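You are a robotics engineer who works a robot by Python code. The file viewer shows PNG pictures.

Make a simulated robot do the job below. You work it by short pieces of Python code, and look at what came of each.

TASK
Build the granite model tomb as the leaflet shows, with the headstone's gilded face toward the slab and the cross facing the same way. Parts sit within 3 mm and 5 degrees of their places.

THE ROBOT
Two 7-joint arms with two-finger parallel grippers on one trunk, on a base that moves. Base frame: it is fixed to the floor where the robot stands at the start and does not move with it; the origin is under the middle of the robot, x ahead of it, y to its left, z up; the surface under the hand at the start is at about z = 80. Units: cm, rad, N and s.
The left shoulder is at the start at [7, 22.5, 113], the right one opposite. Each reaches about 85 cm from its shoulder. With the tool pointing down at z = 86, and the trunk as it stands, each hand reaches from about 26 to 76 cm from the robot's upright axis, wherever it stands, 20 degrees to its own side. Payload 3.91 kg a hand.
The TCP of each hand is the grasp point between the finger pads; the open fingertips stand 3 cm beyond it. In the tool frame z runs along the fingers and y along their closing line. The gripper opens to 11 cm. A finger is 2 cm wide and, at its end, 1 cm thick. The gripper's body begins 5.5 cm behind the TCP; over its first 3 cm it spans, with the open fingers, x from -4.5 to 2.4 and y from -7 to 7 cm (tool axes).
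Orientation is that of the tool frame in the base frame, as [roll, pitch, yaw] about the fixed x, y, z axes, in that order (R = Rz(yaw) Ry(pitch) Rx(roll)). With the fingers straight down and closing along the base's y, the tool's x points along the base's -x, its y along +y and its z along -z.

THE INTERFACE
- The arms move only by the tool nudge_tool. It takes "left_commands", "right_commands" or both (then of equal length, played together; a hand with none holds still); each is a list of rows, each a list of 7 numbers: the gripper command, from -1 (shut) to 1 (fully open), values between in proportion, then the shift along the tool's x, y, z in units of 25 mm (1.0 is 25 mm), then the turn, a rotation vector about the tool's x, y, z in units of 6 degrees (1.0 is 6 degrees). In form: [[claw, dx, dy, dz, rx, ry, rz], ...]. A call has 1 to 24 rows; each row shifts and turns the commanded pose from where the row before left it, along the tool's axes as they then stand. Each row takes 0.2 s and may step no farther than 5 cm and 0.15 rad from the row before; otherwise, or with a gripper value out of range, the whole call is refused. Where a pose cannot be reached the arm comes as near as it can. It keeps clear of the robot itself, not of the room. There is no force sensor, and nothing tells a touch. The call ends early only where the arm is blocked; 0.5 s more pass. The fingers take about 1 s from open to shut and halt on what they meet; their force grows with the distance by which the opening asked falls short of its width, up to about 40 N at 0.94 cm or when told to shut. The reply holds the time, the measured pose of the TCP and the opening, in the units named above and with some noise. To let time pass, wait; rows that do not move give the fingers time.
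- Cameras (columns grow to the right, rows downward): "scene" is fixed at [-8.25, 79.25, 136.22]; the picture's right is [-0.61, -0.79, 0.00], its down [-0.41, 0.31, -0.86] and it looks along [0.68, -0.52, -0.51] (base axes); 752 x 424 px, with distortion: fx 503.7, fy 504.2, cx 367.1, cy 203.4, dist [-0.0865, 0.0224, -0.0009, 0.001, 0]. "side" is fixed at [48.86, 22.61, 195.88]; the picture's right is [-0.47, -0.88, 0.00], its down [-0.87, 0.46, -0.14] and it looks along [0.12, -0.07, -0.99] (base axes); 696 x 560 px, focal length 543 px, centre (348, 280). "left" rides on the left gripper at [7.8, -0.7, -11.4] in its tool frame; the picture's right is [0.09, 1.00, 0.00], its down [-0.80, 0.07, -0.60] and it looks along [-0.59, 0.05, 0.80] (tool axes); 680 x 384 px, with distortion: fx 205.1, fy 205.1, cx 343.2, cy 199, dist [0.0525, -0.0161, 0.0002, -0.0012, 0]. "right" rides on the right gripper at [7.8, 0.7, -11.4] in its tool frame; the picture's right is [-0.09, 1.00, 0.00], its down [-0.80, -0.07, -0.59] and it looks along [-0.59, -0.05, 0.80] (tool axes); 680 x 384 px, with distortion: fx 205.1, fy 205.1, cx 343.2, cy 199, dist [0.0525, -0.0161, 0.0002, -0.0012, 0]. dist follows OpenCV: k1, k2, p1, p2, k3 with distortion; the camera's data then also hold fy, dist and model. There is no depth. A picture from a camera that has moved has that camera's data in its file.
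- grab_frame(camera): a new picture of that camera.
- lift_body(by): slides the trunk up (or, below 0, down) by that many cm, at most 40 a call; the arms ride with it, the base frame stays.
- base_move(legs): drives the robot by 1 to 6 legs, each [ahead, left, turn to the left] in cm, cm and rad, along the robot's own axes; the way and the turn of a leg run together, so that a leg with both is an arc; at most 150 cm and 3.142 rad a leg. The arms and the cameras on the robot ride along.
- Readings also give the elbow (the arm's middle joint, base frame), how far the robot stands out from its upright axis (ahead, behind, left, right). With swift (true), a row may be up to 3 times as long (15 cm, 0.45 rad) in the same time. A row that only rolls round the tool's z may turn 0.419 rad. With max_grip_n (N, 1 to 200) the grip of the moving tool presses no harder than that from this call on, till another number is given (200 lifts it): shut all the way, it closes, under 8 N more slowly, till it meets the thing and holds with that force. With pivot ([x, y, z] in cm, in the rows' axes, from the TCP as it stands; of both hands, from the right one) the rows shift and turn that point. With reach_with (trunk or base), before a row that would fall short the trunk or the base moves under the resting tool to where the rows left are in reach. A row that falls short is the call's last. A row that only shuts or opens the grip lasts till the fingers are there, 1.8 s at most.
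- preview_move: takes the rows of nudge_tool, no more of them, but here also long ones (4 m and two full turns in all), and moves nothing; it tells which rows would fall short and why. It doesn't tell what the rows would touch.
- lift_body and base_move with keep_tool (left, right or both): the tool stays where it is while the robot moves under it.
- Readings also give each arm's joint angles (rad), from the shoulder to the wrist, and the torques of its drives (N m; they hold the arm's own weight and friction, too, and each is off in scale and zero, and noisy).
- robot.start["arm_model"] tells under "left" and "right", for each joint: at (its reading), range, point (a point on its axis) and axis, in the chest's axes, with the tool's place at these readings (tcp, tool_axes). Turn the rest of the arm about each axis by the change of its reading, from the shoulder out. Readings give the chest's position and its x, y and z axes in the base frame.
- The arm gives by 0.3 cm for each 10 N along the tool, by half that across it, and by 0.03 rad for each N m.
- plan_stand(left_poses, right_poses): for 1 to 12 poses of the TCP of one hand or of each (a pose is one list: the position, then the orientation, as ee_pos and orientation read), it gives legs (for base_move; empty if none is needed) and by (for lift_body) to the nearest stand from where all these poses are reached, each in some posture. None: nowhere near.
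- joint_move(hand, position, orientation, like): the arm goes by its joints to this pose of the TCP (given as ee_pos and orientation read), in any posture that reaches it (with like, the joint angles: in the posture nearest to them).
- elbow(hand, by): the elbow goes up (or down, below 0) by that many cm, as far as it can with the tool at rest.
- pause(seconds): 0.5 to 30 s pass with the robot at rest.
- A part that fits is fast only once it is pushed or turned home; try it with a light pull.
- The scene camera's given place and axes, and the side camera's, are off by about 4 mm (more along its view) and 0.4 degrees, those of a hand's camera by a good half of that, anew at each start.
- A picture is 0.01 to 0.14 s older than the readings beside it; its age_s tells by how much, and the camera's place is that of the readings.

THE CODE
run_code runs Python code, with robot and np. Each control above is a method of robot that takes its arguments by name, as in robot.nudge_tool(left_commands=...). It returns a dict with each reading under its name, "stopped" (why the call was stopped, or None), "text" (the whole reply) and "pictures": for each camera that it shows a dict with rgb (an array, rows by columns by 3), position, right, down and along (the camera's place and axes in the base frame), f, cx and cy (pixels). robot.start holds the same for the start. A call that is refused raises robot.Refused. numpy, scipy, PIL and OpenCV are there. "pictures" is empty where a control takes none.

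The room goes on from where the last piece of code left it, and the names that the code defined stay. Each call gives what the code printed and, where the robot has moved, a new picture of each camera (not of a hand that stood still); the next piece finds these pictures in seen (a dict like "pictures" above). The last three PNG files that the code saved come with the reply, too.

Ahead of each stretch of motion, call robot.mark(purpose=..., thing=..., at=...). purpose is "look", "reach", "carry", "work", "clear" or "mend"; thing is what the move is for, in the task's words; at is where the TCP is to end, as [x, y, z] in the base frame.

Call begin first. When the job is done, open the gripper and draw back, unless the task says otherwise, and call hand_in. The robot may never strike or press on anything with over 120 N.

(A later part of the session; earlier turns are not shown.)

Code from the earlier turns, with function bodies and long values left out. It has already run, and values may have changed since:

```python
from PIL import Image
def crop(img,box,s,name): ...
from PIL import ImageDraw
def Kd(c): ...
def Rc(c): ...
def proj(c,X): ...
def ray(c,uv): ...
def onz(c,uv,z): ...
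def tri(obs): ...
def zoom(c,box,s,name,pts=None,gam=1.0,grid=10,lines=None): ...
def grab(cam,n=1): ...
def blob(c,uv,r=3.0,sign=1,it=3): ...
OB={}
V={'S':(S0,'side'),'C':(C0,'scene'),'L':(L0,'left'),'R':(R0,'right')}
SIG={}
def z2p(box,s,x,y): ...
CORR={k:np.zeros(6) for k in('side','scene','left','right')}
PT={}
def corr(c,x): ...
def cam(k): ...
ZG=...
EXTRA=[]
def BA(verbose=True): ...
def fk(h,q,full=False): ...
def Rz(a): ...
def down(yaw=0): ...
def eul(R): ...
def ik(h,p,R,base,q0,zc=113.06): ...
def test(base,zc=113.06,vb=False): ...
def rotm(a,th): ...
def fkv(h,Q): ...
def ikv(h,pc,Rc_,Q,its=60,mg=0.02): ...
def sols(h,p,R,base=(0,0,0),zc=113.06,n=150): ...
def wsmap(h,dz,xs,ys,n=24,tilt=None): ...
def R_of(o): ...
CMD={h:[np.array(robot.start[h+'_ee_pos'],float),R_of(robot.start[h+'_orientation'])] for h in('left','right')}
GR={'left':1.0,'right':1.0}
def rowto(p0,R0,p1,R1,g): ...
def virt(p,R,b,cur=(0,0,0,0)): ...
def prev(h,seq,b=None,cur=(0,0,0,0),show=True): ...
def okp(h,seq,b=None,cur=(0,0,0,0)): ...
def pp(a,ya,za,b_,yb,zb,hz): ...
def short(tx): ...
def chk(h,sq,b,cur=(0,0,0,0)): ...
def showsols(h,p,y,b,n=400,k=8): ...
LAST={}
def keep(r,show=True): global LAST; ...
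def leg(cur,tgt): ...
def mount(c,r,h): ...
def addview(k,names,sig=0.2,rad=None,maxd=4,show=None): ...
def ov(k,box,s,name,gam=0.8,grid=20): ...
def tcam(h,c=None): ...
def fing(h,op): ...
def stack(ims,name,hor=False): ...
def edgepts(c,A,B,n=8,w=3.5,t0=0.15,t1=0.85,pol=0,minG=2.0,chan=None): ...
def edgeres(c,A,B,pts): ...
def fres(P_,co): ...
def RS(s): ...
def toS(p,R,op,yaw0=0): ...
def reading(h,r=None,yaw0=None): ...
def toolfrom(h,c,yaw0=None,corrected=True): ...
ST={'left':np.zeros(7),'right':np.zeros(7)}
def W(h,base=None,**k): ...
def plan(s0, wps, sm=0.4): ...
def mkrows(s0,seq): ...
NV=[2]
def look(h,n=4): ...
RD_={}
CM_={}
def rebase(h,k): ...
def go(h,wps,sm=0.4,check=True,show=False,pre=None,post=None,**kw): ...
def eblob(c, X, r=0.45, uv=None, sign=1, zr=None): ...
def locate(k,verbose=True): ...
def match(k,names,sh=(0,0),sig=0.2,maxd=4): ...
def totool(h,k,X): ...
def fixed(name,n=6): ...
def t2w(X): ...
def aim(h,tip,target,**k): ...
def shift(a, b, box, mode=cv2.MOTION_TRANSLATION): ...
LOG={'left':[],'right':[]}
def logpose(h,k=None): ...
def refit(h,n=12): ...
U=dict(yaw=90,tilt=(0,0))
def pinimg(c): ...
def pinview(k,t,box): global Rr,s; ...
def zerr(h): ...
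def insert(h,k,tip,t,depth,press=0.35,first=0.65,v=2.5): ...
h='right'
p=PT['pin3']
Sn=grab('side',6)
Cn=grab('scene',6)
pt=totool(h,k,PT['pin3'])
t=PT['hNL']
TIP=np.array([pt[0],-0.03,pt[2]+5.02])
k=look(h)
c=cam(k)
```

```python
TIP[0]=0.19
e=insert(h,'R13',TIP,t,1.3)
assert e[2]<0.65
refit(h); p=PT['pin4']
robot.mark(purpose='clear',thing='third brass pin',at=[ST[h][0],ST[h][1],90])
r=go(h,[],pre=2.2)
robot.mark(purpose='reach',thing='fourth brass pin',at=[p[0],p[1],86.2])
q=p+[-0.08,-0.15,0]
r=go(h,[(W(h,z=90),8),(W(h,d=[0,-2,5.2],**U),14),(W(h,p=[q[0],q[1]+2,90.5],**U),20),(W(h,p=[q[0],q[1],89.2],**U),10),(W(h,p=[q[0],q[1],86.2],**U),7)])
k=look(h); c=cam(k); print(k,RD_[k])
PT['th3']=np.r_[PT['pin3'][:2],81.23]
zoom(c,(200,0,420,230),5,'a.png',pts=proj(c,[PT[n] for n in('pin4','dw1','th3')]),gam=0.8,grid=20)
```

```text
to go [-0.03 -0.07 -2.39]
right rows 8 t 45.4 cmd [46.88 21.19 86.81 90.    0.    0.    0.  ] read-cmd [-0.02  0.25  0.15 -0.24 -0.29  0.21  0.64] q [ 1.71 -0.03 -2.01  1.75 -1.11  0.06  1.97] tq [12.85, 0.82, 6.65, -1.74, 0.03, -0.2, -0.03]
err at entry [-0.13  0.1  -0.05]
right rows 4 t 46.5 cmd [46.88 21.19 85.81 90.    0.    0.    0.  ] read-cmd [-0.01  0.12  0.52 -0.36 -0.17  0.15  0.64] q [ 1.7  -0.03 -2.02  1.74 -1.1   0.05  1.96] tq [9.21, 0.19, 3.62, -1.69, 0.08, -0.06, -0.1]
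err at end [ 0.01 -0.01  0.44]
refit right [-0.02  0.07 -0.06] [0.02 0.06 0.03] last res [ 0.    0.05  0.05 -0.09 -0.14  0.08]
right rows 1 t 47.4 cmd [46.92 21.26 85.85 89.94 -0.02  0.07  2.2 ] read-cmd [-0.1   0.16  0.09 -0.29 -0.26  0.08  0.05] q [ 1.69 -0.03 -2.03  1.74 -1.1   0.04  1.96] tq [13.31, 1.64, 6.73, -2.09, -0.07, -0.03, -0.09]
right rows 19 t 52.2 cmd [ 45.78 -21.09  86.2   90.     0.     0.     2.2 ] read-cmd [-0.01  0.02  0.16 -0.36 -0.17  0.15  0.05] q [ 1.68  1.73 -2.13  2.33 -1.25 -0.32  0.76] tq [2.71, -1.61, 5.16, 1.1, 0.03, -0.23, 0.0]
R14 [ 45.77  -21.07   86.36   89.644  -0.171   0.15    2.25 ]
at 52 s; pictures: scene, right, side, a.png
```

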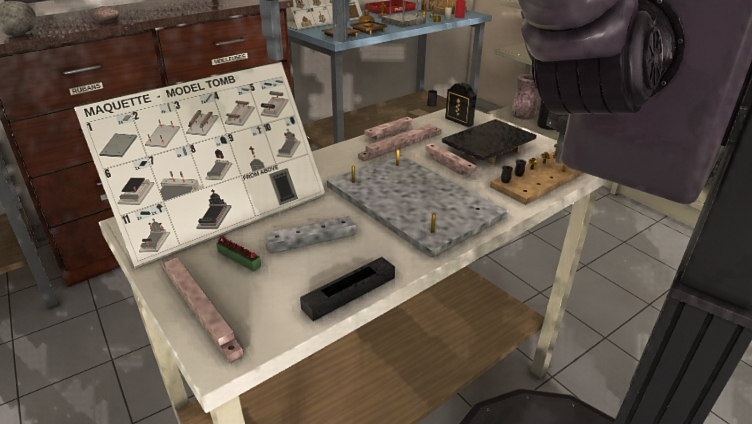

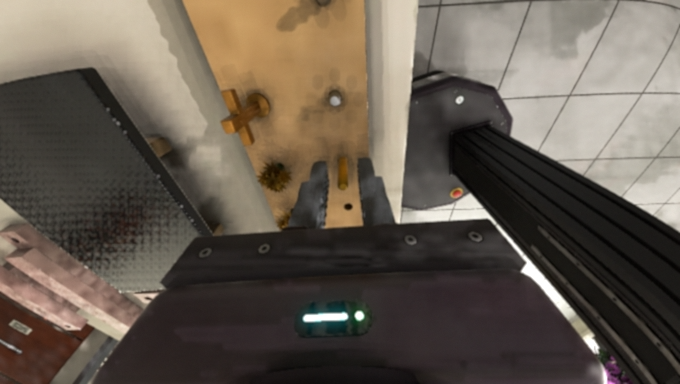

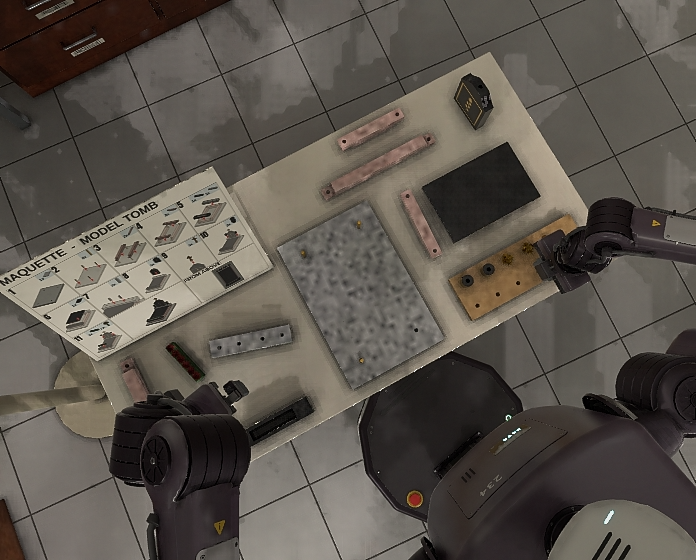

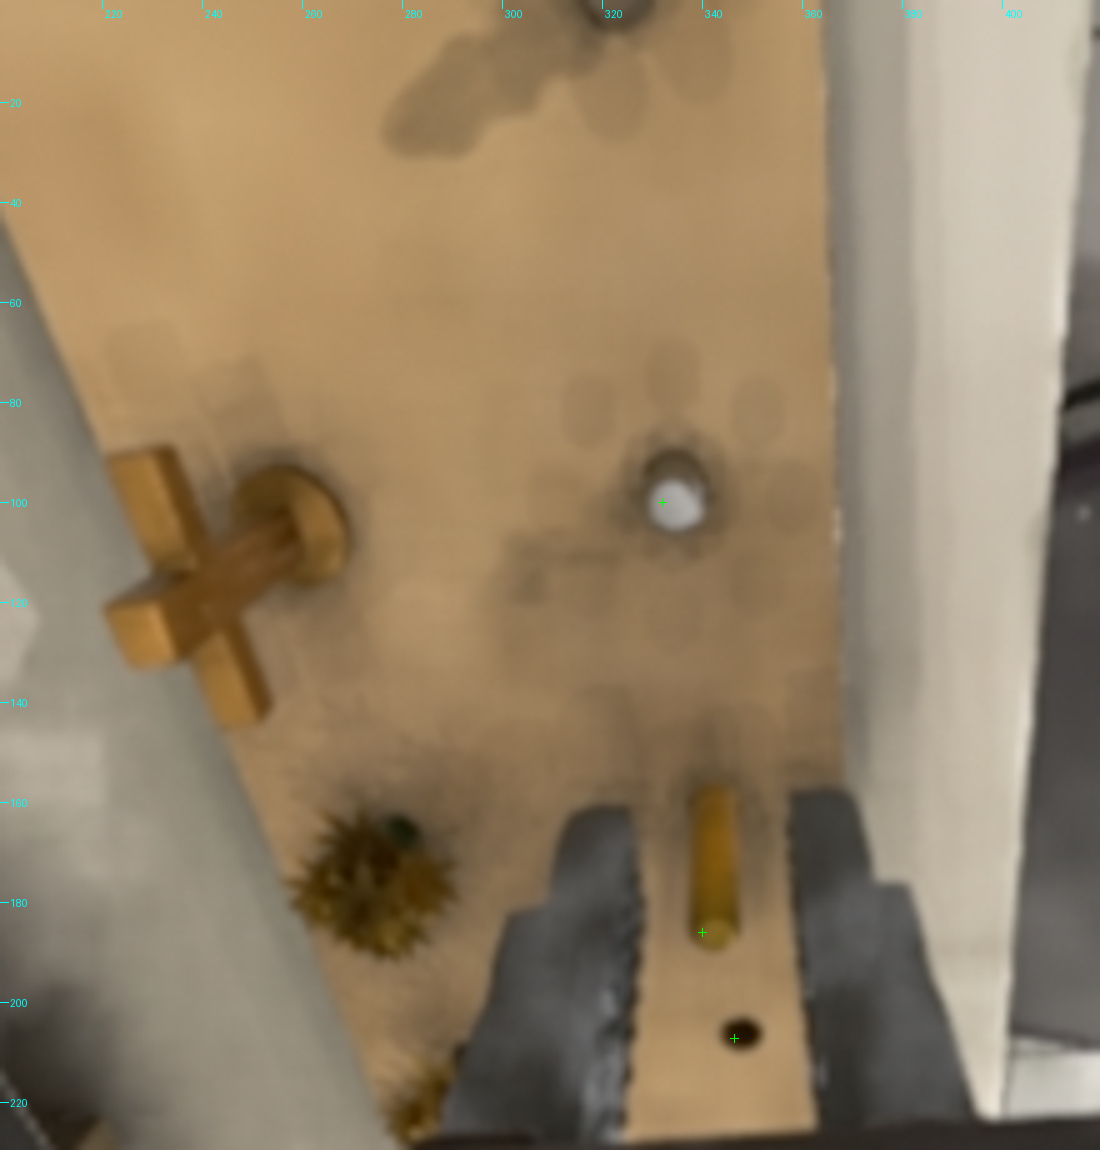

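```python
k='R14'
OB['pin4'][k]=z2p((200,0),5,715,933); OB['dw1'][k]=z2p((200,0),5,676,505); SIG[('pin4',k)]=SIG[('dw1',k)]=0.4
V['S3']=(grab('side',6),'side'); V['C3']=(grab('scene',6),'scene'); OB['th3']={}
match('S3',['th3']); match('C3',['th3']); match(k,['th3']); ZG[-1].append('th3')
EXTRA.append(lambda P_,co:(P_('th3')-P_('pin3'))[:2]/0.05)
BA(verbose=['th3','pin4','dw1','dw2','hNR'])
logpose(h,k); pt=totool(h,k,PT['pin4']); print('pin in tool',pt,toolfrom(h,cam(k)))
t=PT['hNR']; TIP=np.array([pt[0]+0.03,-0.03,pt[2]+5.02])
r=go(h,[],pre=0)
robot.mark(purpose='carry',thing='fourth brass pin',at=[t[0],t[1]-0.1,86.2])
r=go(h,[(W(h,z=88.5),5),(W(h,z=90.5,y=-19.5),12),(aim(h,TIP,t+[0,-1.2,4.8],**U),20),(aim(h,TIP,t+[0,0,4.2],**U),8),(aim(h,TIP,t+[0,0,2.3],**U),5)])
k=look(h); match(k,['hNR','s1f']); locate(k); logpose(h,k); print(RD_[k]); c=cam(k)
print('hole in tool',totool(h,k,t)); print(pinimg(c))
pinview(k,t,(318,132,368,196))
```

```text
cost 82.15326011283446 541
side [-0.15  -0.198 -0.139] [-0.039  0.064  0.258] sd [0.112 0.105 0.065] [0.213 0.223 0.13 ]
scene [-0.706  0.1    0.191] [ 0.025 -0.102 -0.563] sd [0.052 0.075 0.065] [0.144 0.11  0.15 ]
left [ 0.06   0.012 -0.138] [0.161 0.124 0.064] sd [0.087 0.071 0.067] [0.026 0.031 0.045]
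right [-0.198 -0.005 -0.013] [ 0.057 -0.143  0.455] sd [0.081 0.063 0.058] [0.024 0.03  0.042]
hNR [47.123  7.921 81.263] [0.04 0.04 0.06] {'S': (-0.0, -0.1), 'C': (0.0, -0.1), 'L': (0.1, -0.1), 'R': (-0.1, 0.1), 'R1': (-0.1, 0.0), 'R2': (0.1, -0.1), 'R11': (0.0, 0.1)}
pin4 [ 45.834 -20.941  85.071] [0.05 0.06 0.07] {'S': (-0.1, 0.1), 'C': (0.1, -0.2), 'L': (-0.1, 0.0), 'R': (0.2, -0.2), 'R12': (0.1, 0.0), 'R14': (-0.1, -0.1)}
dw1 [ 45.861 -25.951  82.458] [0.06 0.07 0.11] {'S': (-0.1, 0.0), 'C': (0.2, -0.4), 'L': (0.2, 0.5), 'R': (-0.1, -0.6), 'R14': (-0.0, -0.0)}
dw2 [ 45.976 -31.006  82.456] [0.1  0.11 0.11] {'S': (-0.1, -0.1), 'C': (0.1, -0.3), 'R': (0.1, -0.2)}
th3 [ 45.765 -16.016  81.221] [0.05 0.06 0.07] {'S3': (-0.0, 0.1), 'C3': (-0.0, -0.0), 'R14': (0.0, 0.1)}
pin in tool [-0.253 -0.021  1.233] [ 45.813 -21.189  86.305  89.795  -0.218   0.093   2.25 ]
right rows 1 t 53.2 cmd [ 45.78 -21.09  86.2   90.     0.     0.     0.  ] read-cmd [ 0.01  0.04  0.17  0.16 -0.12  0.26  0.64] q [ 1.68  1.72 -2.13  2.32 -1.24 -0.32  0.75] tq [3.38, -0.73, 4.99, 1.17, -0.01, -0.16, 0.06]
right rows 15 t 57.1 cmd [47.09  7.7  89.82 90.    0.    0.    0.  ] read-cmd [-0.01  0.2  -0.06  0.16 -0.12  0.26  0.64] q [ 1.74  0.45 -1.99  2.18 -1.2  -0.06  1.88] tq [11.68, 0.54, 6.33, -0.56, 0.08, -0.16, -0.03]
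no match s1f [-18.494  33.79 ] None
R15 corr [ 0.   -0.01 -0.  ] [-0.06 -0.01 -0.  ] res {'hNR': (-0.0, -0.0)} 
  tool [47.12  7.81 89.69 90.36 -0.18  0.19  0.64]
[47.08   7.9   89.76  90.16  -0.115  0.263  0.64 ]
hole in tool [-0.134 -0.036  8.427]
(array([342.42, 342.44, 342.45]), array([ 3.,  4.,  4.,  5.,  6.,  9., 13., 20., 26., 31., 34., 37., 39., 41.]))
at 57 s; pictures: scene, right, side, a.png
```

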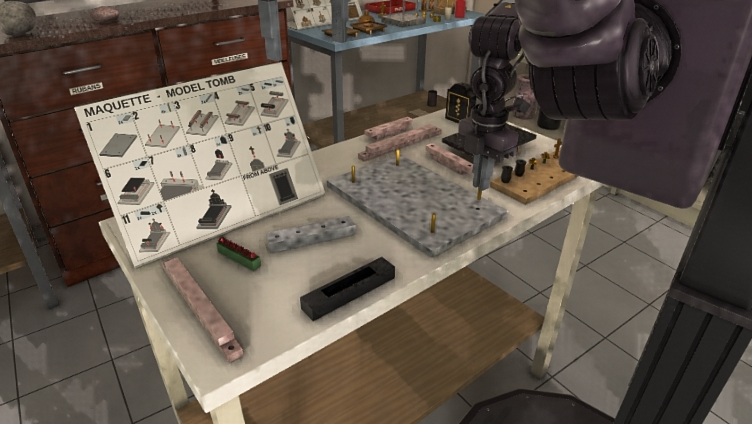

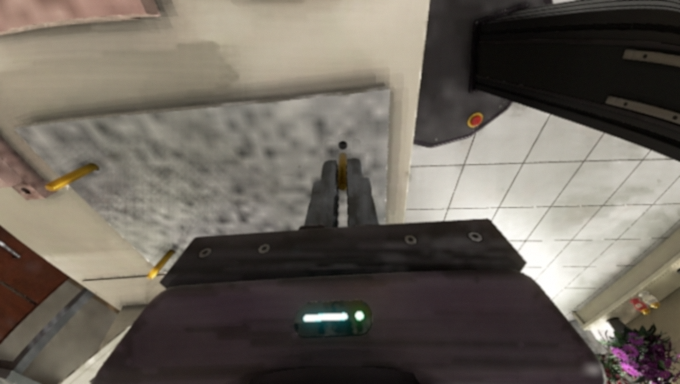

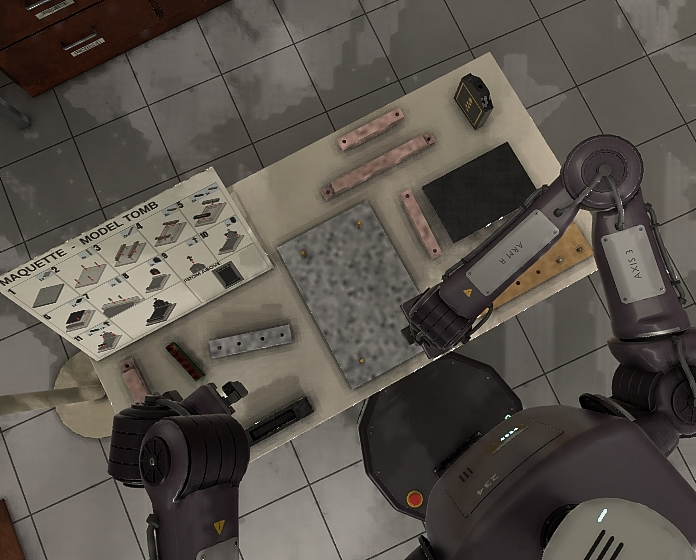

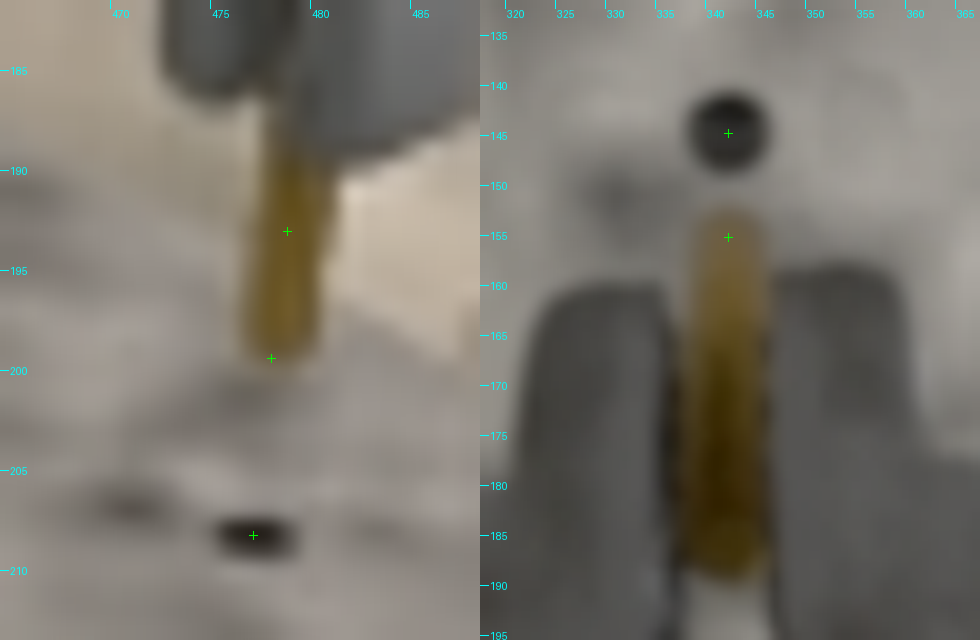

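```python
TIP[0]=-0.19
e=insert(h,'R15',TIP,t,1.3)
assert e[2]<0.65
refit(h)
robot.mark(purpose='clear',thing='fourth brass pin',at=[ST[h][0],ST[h][1],90])
r=go(h,[],pre=2.2)
def mid_yaw(a,b): 
    d=PT[b]-PT[a]; return (PT[a]+PT[b])/2,np.degrees(np.arctan2(d[1],d[0])),np.linalg.norm(d[:2])
m,yw,ln=mid_yaw('k2r','k2l'); print(m,yw,ln,mid_yaw('hNR','hFR'),mid_yaw('hNL','hFL'),mid_yaw('hNR','hNL'),mid_yaw('hFR','hFL'))
ZT=79.66
robot.mark(purpose='reach',thing='first long kerb',at=[m[0],m[1],83.2])
K=dict(yaw=yw,tilt=(0,0),op=4.6)
r=go(h,[(W(h,z=90),8),(W(h,d=[2,-0.7,5.4],op=3),14),(W(h,p=[m[0]-2,m[1]+0.5,90],**K),22),(W(h,p=[m[0],m[1],87.5],**K),10),(W(h,p=[m[0],m[1],83.25],**K),7)])
k=look(h); c=cam(k); print(k,RD_[k])
match(k,['s2l','s2r','s1f','s1n']); locate(k); logpose(h,k)
print(totool(h,k,[PT['k2r'],PT['k2l']]))
ov(k,(0,0,680,260),2,'a.png')
```

```text
to go [-0.   -0.06 -2.17]
right rows 7 t 58.8 cmd [47.09  7.63 86.99 90.    0.    0.    0.  ] read-cmd [-0.08  0.03  0.03  0.16 -0.12  0.26  0.64] q [ 1.68  0.44 -2.04  2.13 -1.16 -0.14  1.84] tq [11.52, 0.68, 5.89, 0.23, -0.13, -0.01, -0.05]
err at entry [-0.09 -0.05  0.14]
right rows 4 t 59.8 cmd [47.09  7.63 85.99 90.    0.    0.    0.  ] read-cmd [-0.1   0.14  0.34  0.16 -0.23  0.21  0.64] q [ 1.66  0.43 -2.05  2.11 -1.14 -0.16  1.83] tq [9.26, -0.56, 4.1, -0.81, 0.38, -0.18, -0.03]
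err at end [-0.16  0.01  0.39]
refit right [-0.06  0.02  0.01] [ 0.01 -0.    0.  ] last res [ 0.01  0.12 -0.13  0.34 -0.12  0.17]
right rows 1 t 60.8 cmd [47.1   7.63 86.   90.01 -0.06  0.02  2.2 ] read-cmd [-0.15  0.16 -0.16  0.15 -0.23  0.19  0.04] q [ 1.65  0.43 -2.06  2.11 -1.14 -0.16  1.83] tq [12.68, 0.63, 6.23, 0.04, 0.04, -0.19, 0.02]
[82.51  -2.177 81.061] 90.74168923636624 25.189748222273888 (array([59.706,  8.079, 81.263]), np.float64(0.721134464183791), np.float64(25.168279252085902)) (array([59.53 , 21.249, 81.273]), np.float64(0.6516444060196028), np.float64(25.225773616703222)) (array([47.021, 14.513, 81.263]), np.float64(90.88800191540267), np.float64(13.18663080226997)) (array([72.216, 14.815, 81.274]), np.float64(90.63807685260329), np.float64(13.155994125604133))
right rows 18 t 65.6 cmd [82.51 -2.18 83.25 90.74  0.    0.    4.6 ] read-cmd [-0.07  0.22  0.25  0.22  0.23 -0.09 -0.08] q [ 1.51  0.17 -2.32  0.55 -1.04  0.58  0.76] tq [20.15, 0.68, 2.48, -4.55, -0.19, -0.15, -0.01]
R16 [82.44  -1.96  83.5   90.962  0.231 -0.087  4.52 ]
no match s2l [248.315 234.855] None
no match s2r [136.634  20.946] [140.606  24.791]
no match s1n [708.535 144.129] None
R16 corr [ 0. -0. -0.] [-0.02 -0.    0.01] res {'s1f': (-0.0, -0.0)} 
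  tool [82.41 -2.09 83.39 91.11  0.14 -0.06  4.52]
[[ 12.694  -0.013   2.29 ]
 [-12.495  -0.173   2.36 ]]
at 66 s; pictures: scene, right, side, a.png
```

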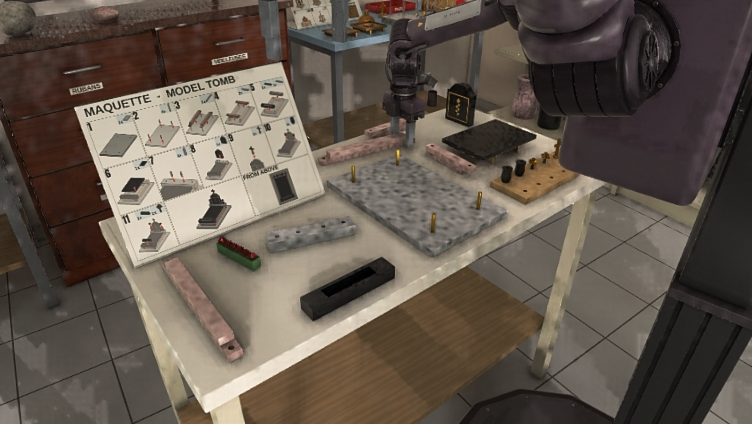

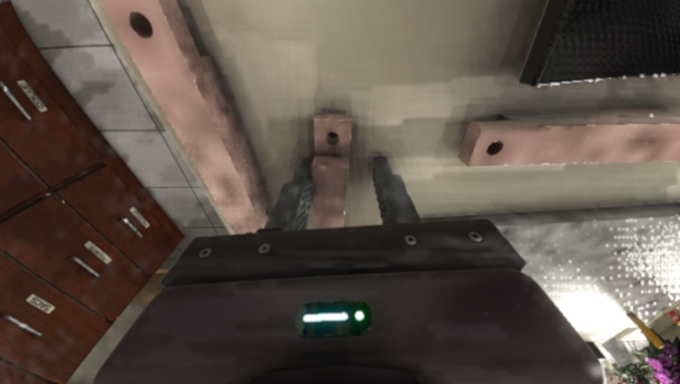

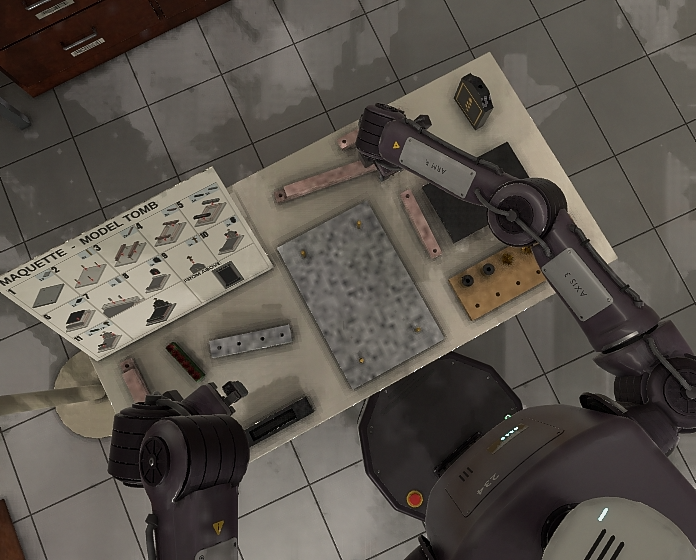

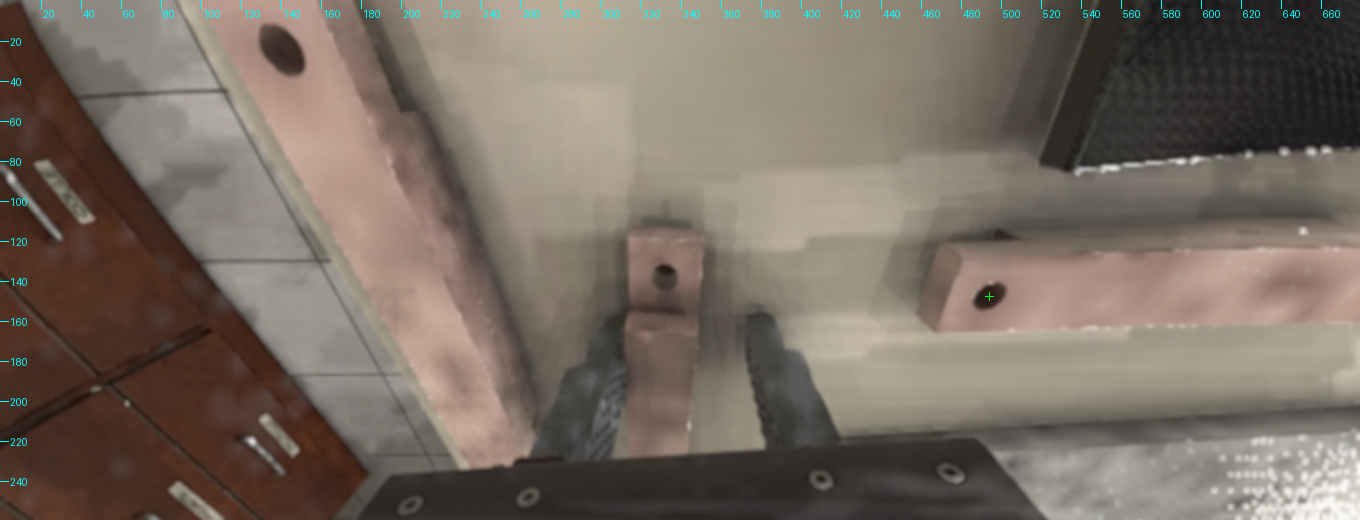

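```python
k='R16'; c=cam(k)
match(k,['s2r'],sh=(4,4)); V['S4']=(grab('side',6),'side'); V['C4']=(grab('scene',6),'scene')
BA(verbose=['s2r','s1f']); locate(k); c=cam(k); S=cam('S4'); C=cam('C4')
u=blob(c,(332,137),8); print(u,onz(c,u,81.06)); 
u2=blob(S,(279,195),2.6); print(u2,onz(S,u2,81.06))
a=zoom(S,(260,100,450,240),5,None,gam=0.8); b=zoom(C,(305,100,495,190),5,None,gam=0.8); stack([a,b],'a.png')
d=np.abs(S['avg']-V['S3'][0]['avg']).mean(2); Image.fromarray(np.clip(d*5,0,255).astype(np.uint8)).save('b.png')
print(LAST['text'])
```

```text
cost 84.13524277900441 559
side [-0.193 -0.195 -0.152] [-0.046 -0.008  0.285] sd [0.109 0.104 0.063] [0.212 0.218 0.125]
scene [-0.717  0.083  0.183] [ 0.061 -0.113 -0.576] sd [0.052 0.073 0.064] [0.143 0.11  0.146]
left [ 0.065  0.014 -0.141] [0.161 0.125 0.064] sd [0.086 0.071 0.067] [0.026 0.031 0.045]
right [-0.195 -0.006 -0.004] [ 0.057 -0.142  0.452] sd [0.08  0.062 0.057] [0.024 0.029 0.042]
s1f [73.143 -4.073 82.449] [0.05 0.05 0.06] {'S': (0.1, 0.1), 'C': (0.1, 0.0), 'R1': (0.2, 0.1), 'R2': (0.0, -0.1), 'L2': (-0.1, -0.1), 'L1': (0.1, 0.0), 'R3': (0.1, -0.1), 'R4': (-0.1, -0.2), 'R10': (0.0, 0.1), 'R12': (0.0, 0.1), 'R16': (-0.0, 0.1)}
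s2r [ 90.508 -10.911  82.457] [0.08 0.06 0.06] {'S': (-0.2, 0.1), 'C': (-0.2, 0.1), 'R16': (0.0, -0.0)}
R16 corr [-0.   -0.04  0.07] [-0.05 -0.   -0.05] res {'s1f': (-0.0, 0.1), 's2r': (0.0, -0.0)} 
  tool [82.44 -2.13 83.44 91.03  0.14 -0.05  4.52]
[332.171 137.93 ] [[82.912 -4.942 81.06 ]]
[280.068 195.143] [[86.469 19.987 81.06 ]]
clock: 65.6
left_ee_pos: [50.43, 43.94, 122.23]
left_orientation: [3.141, -0.002, -2.939]
left_opening: 10.98
left_joint angles: [-0.255, 2.531, 0.6, 1.817, -1.417, 0.916, 2.325]
left_joint torques: [9.97, 4.6, 5.28, -5.76, -0.05, 0.03, -0.04]
left_elbow: [20.34, 49.52, 146.98]
right_ee_pos: [82.44, -1.96, 83.5]
right_orientation: [-3.14, 0.004, -1.554]
right_opening: 4.52
right_joint angles: [1.506, 0.171, -2.318, 0.553, -1.042, 0.583, 0.757]
right_joint torques: [20.15, 0.68, 2.48, -4.55, -0.19, -0.15, -0.01]
right_elbow: [54.53, -9.62, 119.91]
right joints allow a turn about the tool's z of: [2.443, -4.014]
trunk travel left (down, up): [-72.5, 21.5]
robot x, y, heading: [13.29, 8.4, 0.203]
stands out: [71.3, 26.5, 46.9, 34.5]
chest position: [14.07, 8.75, 123.09]
chest axes: [[0.9796, 0.2009, -0.0047], [-0.2009, 0.9796, -0.0004], [0.0045, 0.0013, 1.0]]
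at 66 s; pictures: a.png, b.png
```

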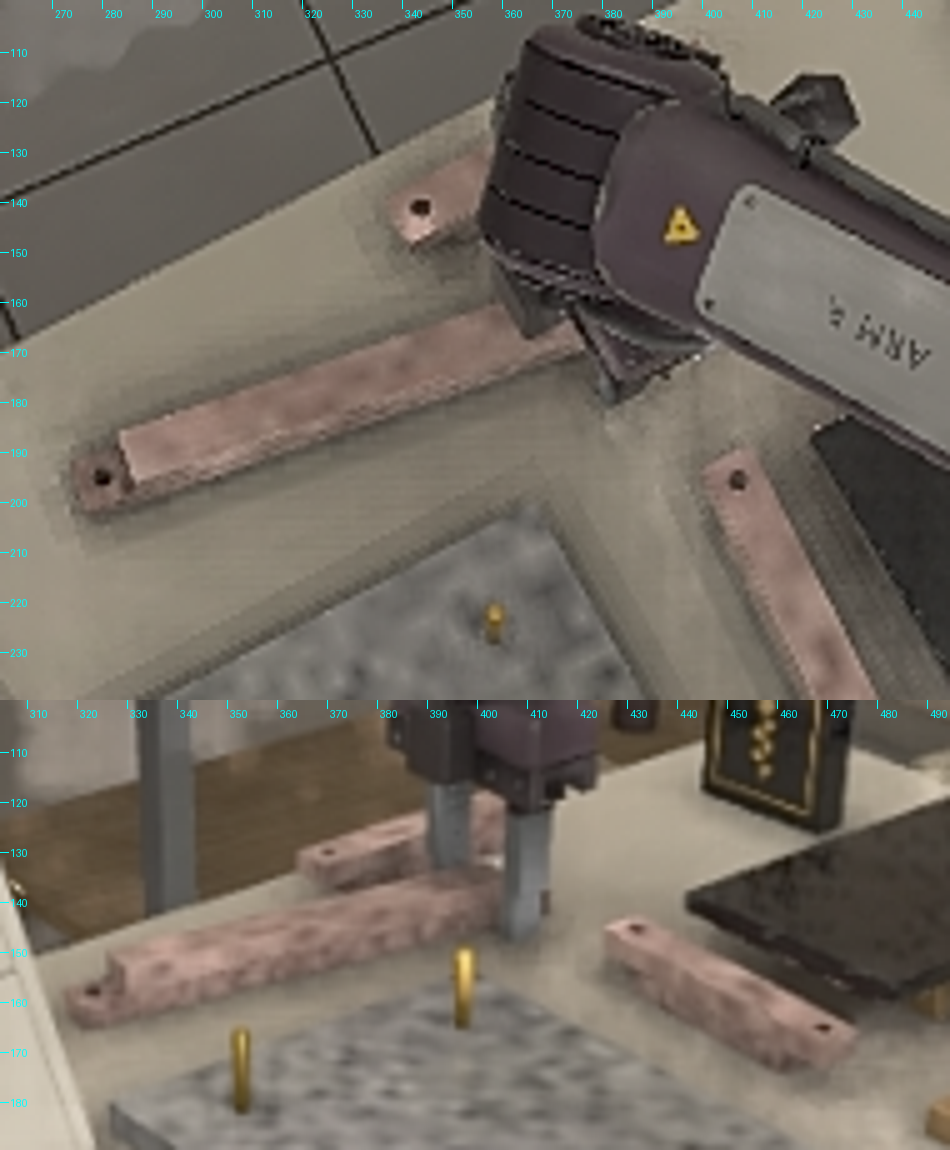

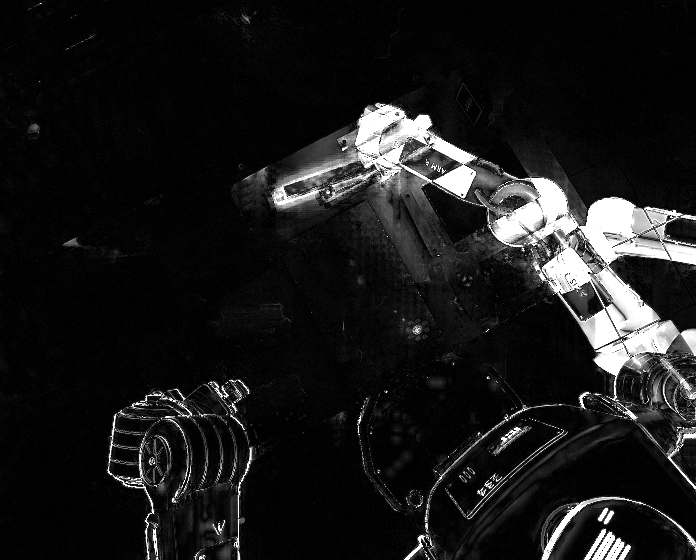

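```python
for n in('k2l','k2r'): OB[n+'_old']=OB.pop(n); PT[n+'_old']=PT.pop(n)
ZG[2]=['k1n','k1f','k2l_old','k2r_old','k2l','k2r']
PT['k2r']=onz(c,u,81.06)[0]; PT['k2l']=onz(S,u2,81.06)[0]; OB['k2r']={'R16':u}; OB['k2l']={}
match('S4',['k2l']); match('C4',['k2l']); print(tri([(cam(k),uv) for k,uv in OB['k2l'].items()]))
m,yw,ln=mid_yaw('k2r','k2l'); print(m,yw,ln)
def cur():
    a=np.array(LAST['chest axes']); th=np.degrees(np.arctan2(a[0,1],a[0,0])); p=np.array(LAST['chest position'])-Rz(th)@[0.4,0,113.06]
    return (p[0],p[1],th,p[2])
def sync():
    for h in ST: CMD[h]=[ST[h][:3].copy(),RS(ST[h])]; GR[h]=float(np.clip(ST[h][6]/5.5-1,-1,1))
sync(); print(cur())
sq=pp(m[:2],yw,83.2,(59.7,8.1),180.7,84.5,91)+pp((66.6,-3.8),177.4,83.2,(47,14.5),90.8,84.5,91)+pp((90.5,-4.3),90,83.2,(72.2,14.8),90.7,84.5,90.5)
for b in[(18,4,22,10),(18,4,22,6),(17.5,5,23,10),(17.5,4,24,8),(17.5,3,21,10)]:
    print(b,short(okp('right',sq,b,cur())[1]))
showsols('left',(56.2,64.7,83.2),0,(18,4,22,10),k=2); showsols('left',(59.5,21.2,84.5),0,(18,4,22,10),k=3);showsols('left',(59.5,21.2,84.5),-180,(18,4,22,10),k=3)
```

```text
(array([86.471, 19.99 , 81.117]), array([ 0.002,  0.   , -0.002, -0.   ]))
[84.69   7.522 81.06 ] 81.8803298668387 25.180941544937756
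(np.float64(13.678155487884464), np.float64(8.669639074638617), np.float64(11.589728816205099), np.float64(10.030000000000001))
(18, 4, 22, 10) ok
(18, 4, 22, 6) ok
(17.5, 5, 23, 10) ok
(17.5, 4, 24, 8) ok
(17.5, 3, 21, 10) ok
left (56.2, 64.7, 83.2) 0 207
    [ 0.74  0.19  0.12  0.83  1.1  -1.63 -1.7 ] mg 0.37 elbow [ 33.  41. 103.]
    [ 1.51  0.68 -2.11  0.83 -1.1   0.34  1.44] mg 0.37 elbow [ 32.  53. 121.]
left (59.5, 21.2, 84.5) 0 153
    [ 1.7   0.09 -2.16  1.54 -1.    0.14  2.64] mg 0.36 elbow [ 43.  40. 126.]
    [ 0.2  -0.12 -0.51  1.64 -0.   -1.88  0.15] mg 0.13 elbow [25. 26. 94.]
    [ 0.34 -0.   -0.79  1.59  0.75 -1.93 -0.34] mg 0.08 elbow [27. 30. 95.]
left (59.5, 21.2, 84.5) -180 201
    [ 1.7   0.09 -2.17  1.55 -0.99  0.15 -0.49] mg 0.40 elbow [ 43.  39. 126.]
    [ 0.18 -0.16 -0.45  1.64 -0.19 -1.88 -2.88] mg 0.12 elbow [25. 25. 94.]
    [ 0.3  -0.02 -0.73  1.61  0.59 -1.91  2.9 ] mg 0.10 elbow [26. 29. 95.]
at 66 s; pictures: scene, side
```

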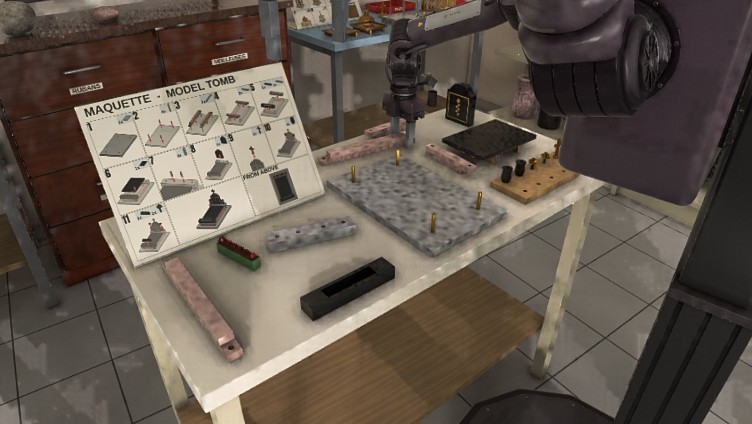

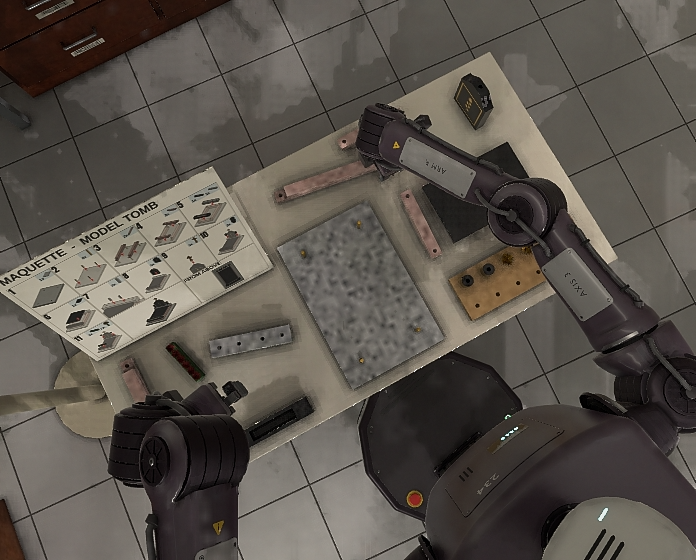

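```python
def stepto(b,**kw):
    c0=cur(); r=keep(robot.base_move(legs=[leg(c0[:3],b)],**kw),False); print(r['stopped'],'stand',np.round(cur(),2),r['robot x, y, heading'])
    dy=cur()[2]-c0[2]
    for a in ST:
        op=ST[a][6]; ST[a][3]+=dy; k=look(a); ST[a]=(reading(a)+toolfrom(a,cam(k)))/2; ST[a][6]=op; LOG[a]=[]; print(a,k,ST[a].round(2))
    return r
B=(17.7,4,22); h='right'
robot.mark(purpose='mend',thing='first long kerb',at=[m[0],m[1],83.2])
pv,Rv=virt([m[0],m[1],89],down(yw),B+(10,),cur()[:3]+(10,)); sv=toS(pv,Rv,4.8,90); print(sv)
r=go(h,[(W(h,z=86.8,op=4.8),8),(sv,10)])
r=stepto(B)
k='R%d'%NV[0]; c=cam(k); S=fixed('side'); C=fixed('scene')
print([ (n,(eblob(cc,PT[n])-proj(cc,PT[n])[0]).round(1) if eblob(cc,PT[n]) is not None else None) for cc in(S,C,c) for n in('k2l','k2r')])
```

```text
[80.202  0.029 89.    71.47   0.     0.     4.8  ]
right rows 7 t 67.5 cmd [80.2   0.03 89.   71.47  0.    0.    4.8 ] read-cmd [-0.33 -0.04  0.02 -0.05 -0.14 -0.23 -0.08] q [ 1.63  0.31 -2.09  0.84 -1.21  0.36  1.12] tq [19.79, 0.25, 4.7, -3.4, -0.11, -0.19, -0.07]
None stand [17.67  3.94 21.94 10.  ] [17.31, 4.26, 0.383]
left L17 [ 47.64  45.34 122.3   21.89  -0.     0.12  11.  ]
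right R18 [84.58  7.53 88.91 82.   -0.01 -0.04  4.8 ]
[('k2l', array([-0.1, -0.1])), ('k2r', array([-1.4,  0.5])), ('k2l', array([ 0.2, -0.2])), ('k2r', array([0. , 0.1])), ('k2l', None), ('k2r', None)]
at 69 s; pictures: scene, right, left, side
```

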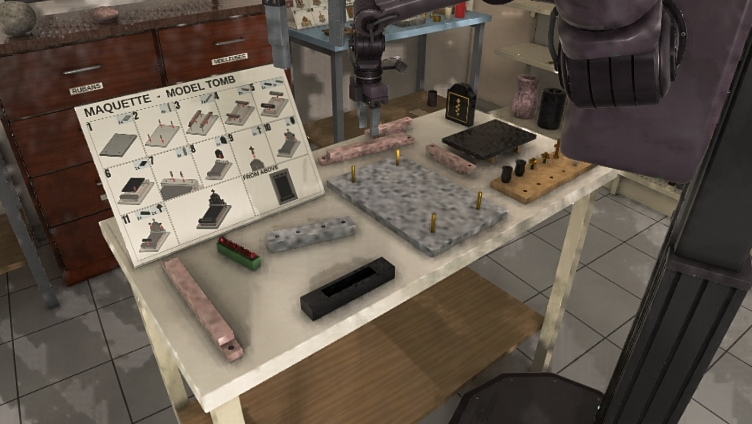

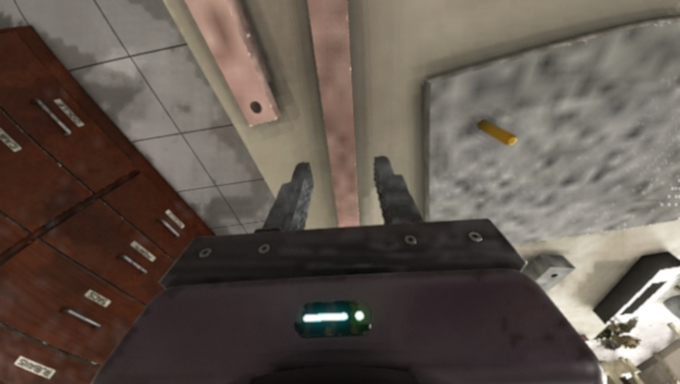

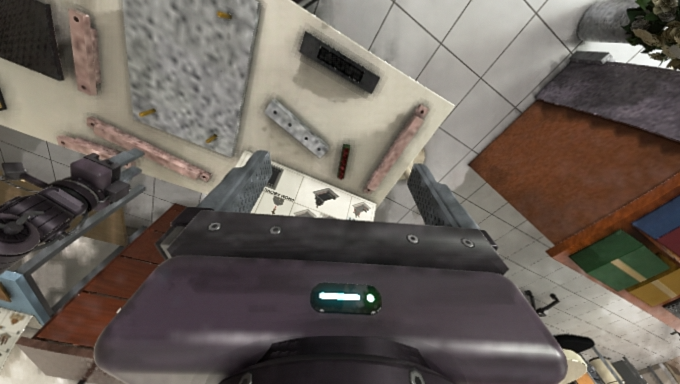

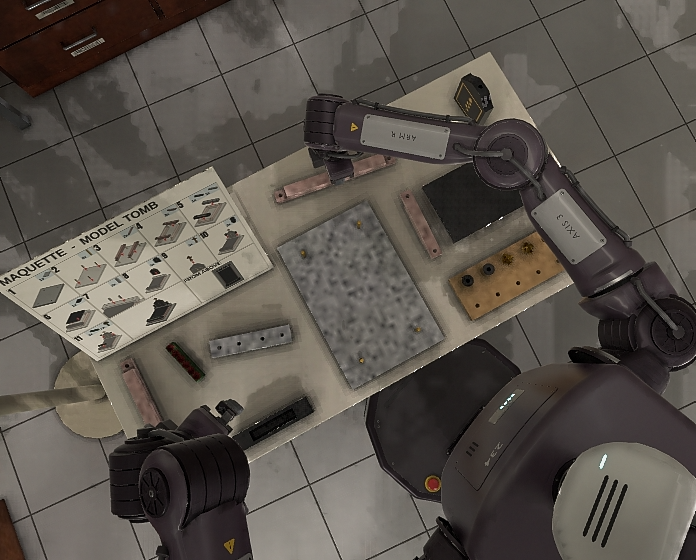

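```python
robot.mark(purpose='reach',thing='first long kerb',at=[m[0],m[1],83.2])
r=go(h,[(W(h,p=[m[0],m[1],86],yaw=yw,tilt=(0,0)),8),(W(h,p=[m[0],m[1],83.2],yaw=yw,tilt=(0,0),op=4.2),6)],post=0)
k=look(h); c=cam(k); print(k,RD_[k]); V['S5']=(grab('side',6),'side'); V['C5']=(grab('scene',6),'scene')
for n in('NR','NL','FR','FL'): PT['t'+n]=np.r_[PT['h'+n][:2],85.02]; OB['t'+n]={}
def tiles(items,name,half=9,s=12,gam=0.8,per=6):
    ims=[]
    for kk,X in items:
        cc=cam(kk) if isinstance(kk,str) else kk; X=np.atleast_2d(X); u=proj(cc,X); c0=np.round(u[0]).astype(int)
        im=zoom(cc,(c0[0]-half,c0[1]-half,c0[0]+half+1,c0[1]+half+1),s,None,pts=u,gam=gam,grid=5); ImageDraw.Draw(im).text((30,im.height-12),str(kk if isinstance(kk,str) else '')+' %.1f %.1f'%tuple(u[0]),fill=(255,255,0)); ims.append(im)
    w=ims[0].width+4; o=Image.new('RGB',(w*min(per,len(ims)),w*int(np.ceil(len(ims)/per))))
    for i,im in enumerate(ims): o.paste(im,(w*(i%per),w*(i//per)))
    o.save(name)
tiles([(kk,[PT['t'+n],PT['h'+n]]) for kk in('S5','C5') for n in('NR','NL','FR','FL')]+[(k,PT['tFR']),('R18',PT['tFR']),(k,PT['s2l']),('R18',PT['s2l'])],'a.png',per=4,s=14)
```

```text
right rows 8 t 72.3 cmd [84.69  7.52 83.2  81.88  0.    0.    0.  ] read-cmd [ 0.14 -0.1   0.12  0.09  0.12  0.02  2.4 ] q [ 1.5   0.23 -2.12  0.68 -1.13  0.38  1.08] tq [20.71, 0.78, 3.93, -3.78, 0.3, -0.12, -0.08]
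R19 [84.83   7.42  83.32  81.967  0.118  0.018  2.4  ]
at 72 s; pictures: scene, right, side, a.png
```

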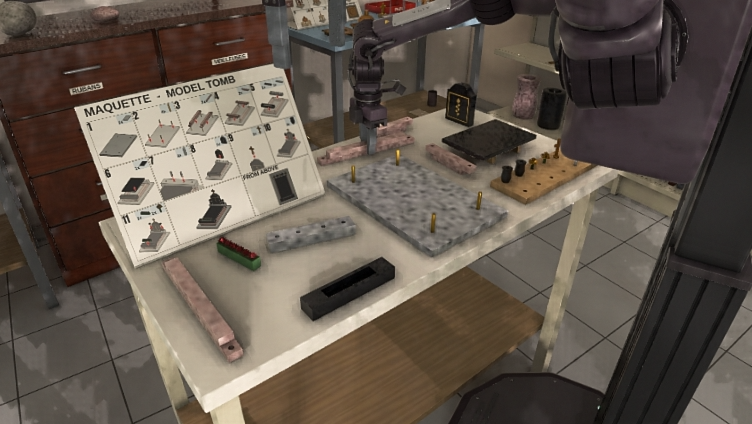

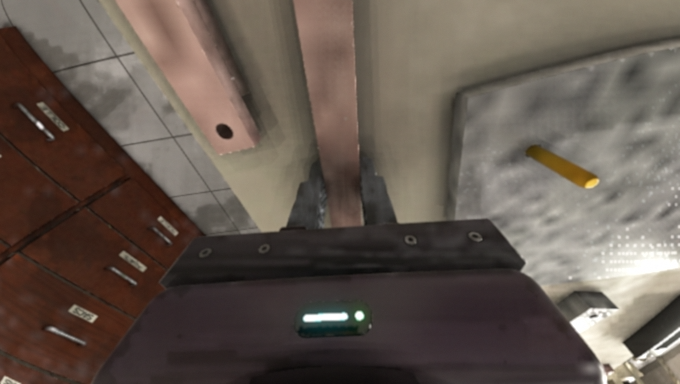

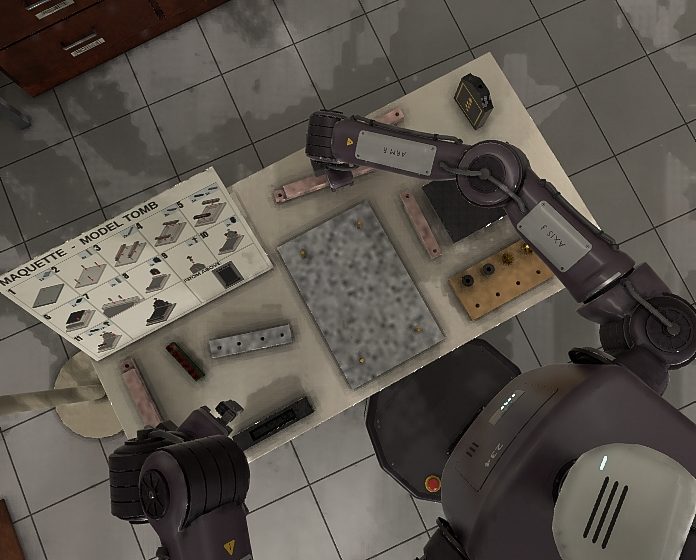

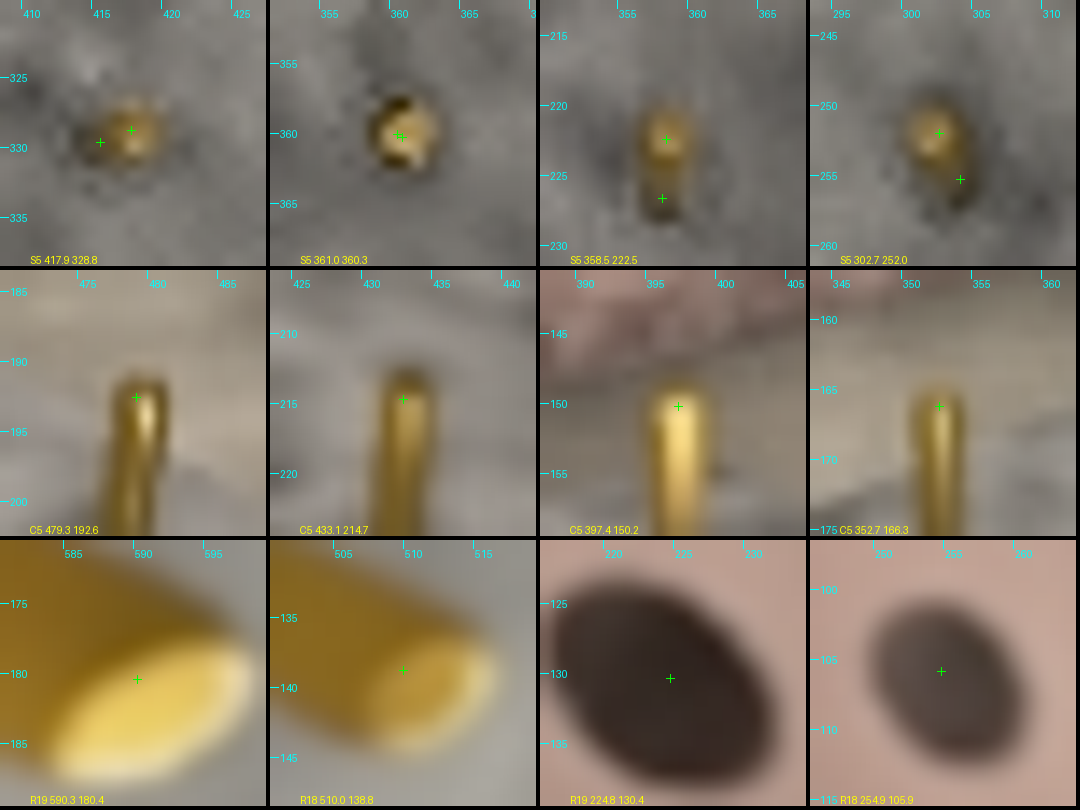

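```python
k='R19'
def tl(kk,X,px,py,half=9,s=14):
    c0=np.round(proj(cam(kk),X)[0]); return c0-half+np.array([px,py])/s-0.5
OB['tFR'][k]=tl(k,PT['tFR'],153,708-540); OB['tFR']['R18']=tl('R18',PT['tFR'],433-270,692-540); SIG[('tFR',k)]=SIG[('tFR','R18')]=0.4
for n,sv_,cv_ in(('NR',(137,133),None),('NL',(407-270,135),None),('FR',(667-540,138),None),('FL',(937-810,133),None)):
    OB['t'+n]['S5']=tl('S5',PT['t'+n],*sv_); SIG[('t'+n,'S5')]=0.3
for n,cv_ in(('NR',(141,395-270)),('NL',(408-270,396-270)),('FR',(679-540,406-270)),('FL',(939-810,406-270))):
    OB['t'+n]['C5']=tl('C5',PT['t'+n],*cv_); SIG[('t'+n,'C5')]=0.4
ZG.append(['tNR','tNL','tFR','tFL','pin1'])
match(k,['s2l']); match('R18',['s2l']); match('L17',['k1n','k1f','p1','p2','p3','p4','s1n','s1f','k2l'])
BA(verbose=['tNR','tNL','tFR','tFL','hNR','hNL','hFR','hFL','k2l','s2l','k1n','k1f'])
logpose(h,'R18'); LOG[h][-1][0]=CM_['R18']*0+np.array([84.58,7.53,88.91,82,-0.01,-0.04,4.8]); logpose(h,k)
S=cam('S5'); C=cam('C5')
kl=tri([(cc,eblob(cc,PT['k2l'])) for cc in(S,C)])[0]; kr=onz(C,eblob(C,PT['k2r']),81.08)[0]; print(kl,kr,PT['k2r'],toolfrom(h,cam(k)))
print(totool(h,k,[PT['k2r'],kr,kl]))
```

```text
cost 97.54484787539481 629
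side [-0.19  -0.162 -0.153] [-0.117  0.001  0.301] sd [0.104 0.102 0.059] [0.207 0.211 0.112]
scene [-0.726  0.094  0.174] [ 0.034 -0.134 -0.568] sd [0.049 0.067 0.058] [0.132 0.104 0.132]
left [ 0.04   0.039 -0.138] [0.153 0.119 0.056] sd [0.079 0.067 0.061] [0.026 0.03  0.044]
right [-0.196 -0.005 -0.007] [ 0.057 -0.143  0.457] sd [0.079 0.061 0.055] [0.024 0.029 0.042]
hNR [47.116  7.93  81.269] [0.04 0.04 0.06] {'S': (-0.0, -0.1), 'C': (0.0, -0.1), 'L': (0.1, -0.1), 'R': (-0.1, 0.0), 'R1': (-0.1, 0.0), 'R2': (0.1, -0.1), 'R11': (0.0, 0.1), 'R15': (-0.0, -0.0)}
hNL [46.91  21.113 81.27 ] [0.04 0.04 0.06] {'S': (0.0, 0.1), 'C': (-0.0, 0.1), 'L': (-0.1, 0.2), 'R': (-0.1, -0.0), 'R1': (0.1, -0.2), 'R2': (-0.1, 0.0), 'L2': (-0.1, 0.1), 'R6': (0.0, 0.1), 'R7': (-0.0, -0.0), 'R13': (-0.0, 0.0)}
hFR [72.277  8.248 81.269] [0.04 0.04 0.06] {'S': (-0.0, -0.3), 'C': (0.1, 0.0), 'L': (-0.2, -0.1), 'R1': (-0.1, 0.1), 'R2': (0.1, 0.1), 'L2': (-0.1, 0.1), 'L1': (-0.0, 0.1), 'R3': (0.2, -0.0), 'R4': (0.1, 0.1), 'R11': (-0.0, -0.0)}
hFL [72.127 21.402 81.288] [0.05 0.05 0.06] {'S': (0.1, -0.2), 'C': (0.0, 0.0), 'L': (-0.0, -0.2), 'L2': (0.2, -0.1), 'L1': (0.2, 0.0), 'R6': (-0.0, -0.1)}
k1n [43.472 64.517 81.076] [0.07 0.08 0.06] {'S': (0.0, 0.2), 'C': (-0.1, 0.0), 'L': (-0.1, 0.0), 'L2': (0.0, 0.1), 'L1': (-0.1, -0.0), 'L17': (-0.0, -0.1)}
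k1f [68.649 64.789 81.071] [0.08 0.09 0.07] {'S': (0.3, -0.1), 'L': (0.1, -0.1), 'L2': (-0.2, 0.0), 'L1': (0.1, -0.1), 'L17': (0.4, 0.9)}
s2l [90.419  2.267 82.451] [0.07 0.06 0.06] {'S': (-0.1, 0.0), 'C': (0.1, -0.2), 'R19': (0.0, 0.0), 'R18': (0.0, -0.0)}
k2l [86.482 19.99  81.074] [0.07 0.06 0.06] {'S4': (0.0, -0.0), 'C4': (-0.0, 0.1), 'L17': (-0.0, 0.0)}
tNR [47.055  7.894 85.079] [0.06 0.07 0.06] {'S5': (-0.0, -0.0), 'C5': (0.1, 0.0)}
tNL [46.905 21.054 85.078] [0.06 0.07 0.06] {'S5': (0.0, 0.0), 'C5': (-0.0, -0.1)}
tFR [72.263  8.267 85.081] [0.06 0.06 0.06] {'R19': (0.0, -0.1), 'R18': (-0.1, 0.0), 'S5': (-0.1, 0.2), 'C5': (-0.0, -0.2)}
tFL [72.123 21.43  85.078] [0.07 0.07 0.06] {'S5': (0.0, 0.0), 'C5': (-0.1, -0.1)}
[86.57  20.037 81.118] [82.922 -4.751 81.08 ] [82.912 -4.942 81.06 ] [84.849  7.392 83.157 82.05   0.19  -0.052  2.4  ]
[[ 12.491   0.213   2.054]
 [ 12.3     0.23    2.035]
 [-12.754   0.045   2.082]]
at 72 s; pictures: none, as the robot has not moved
```

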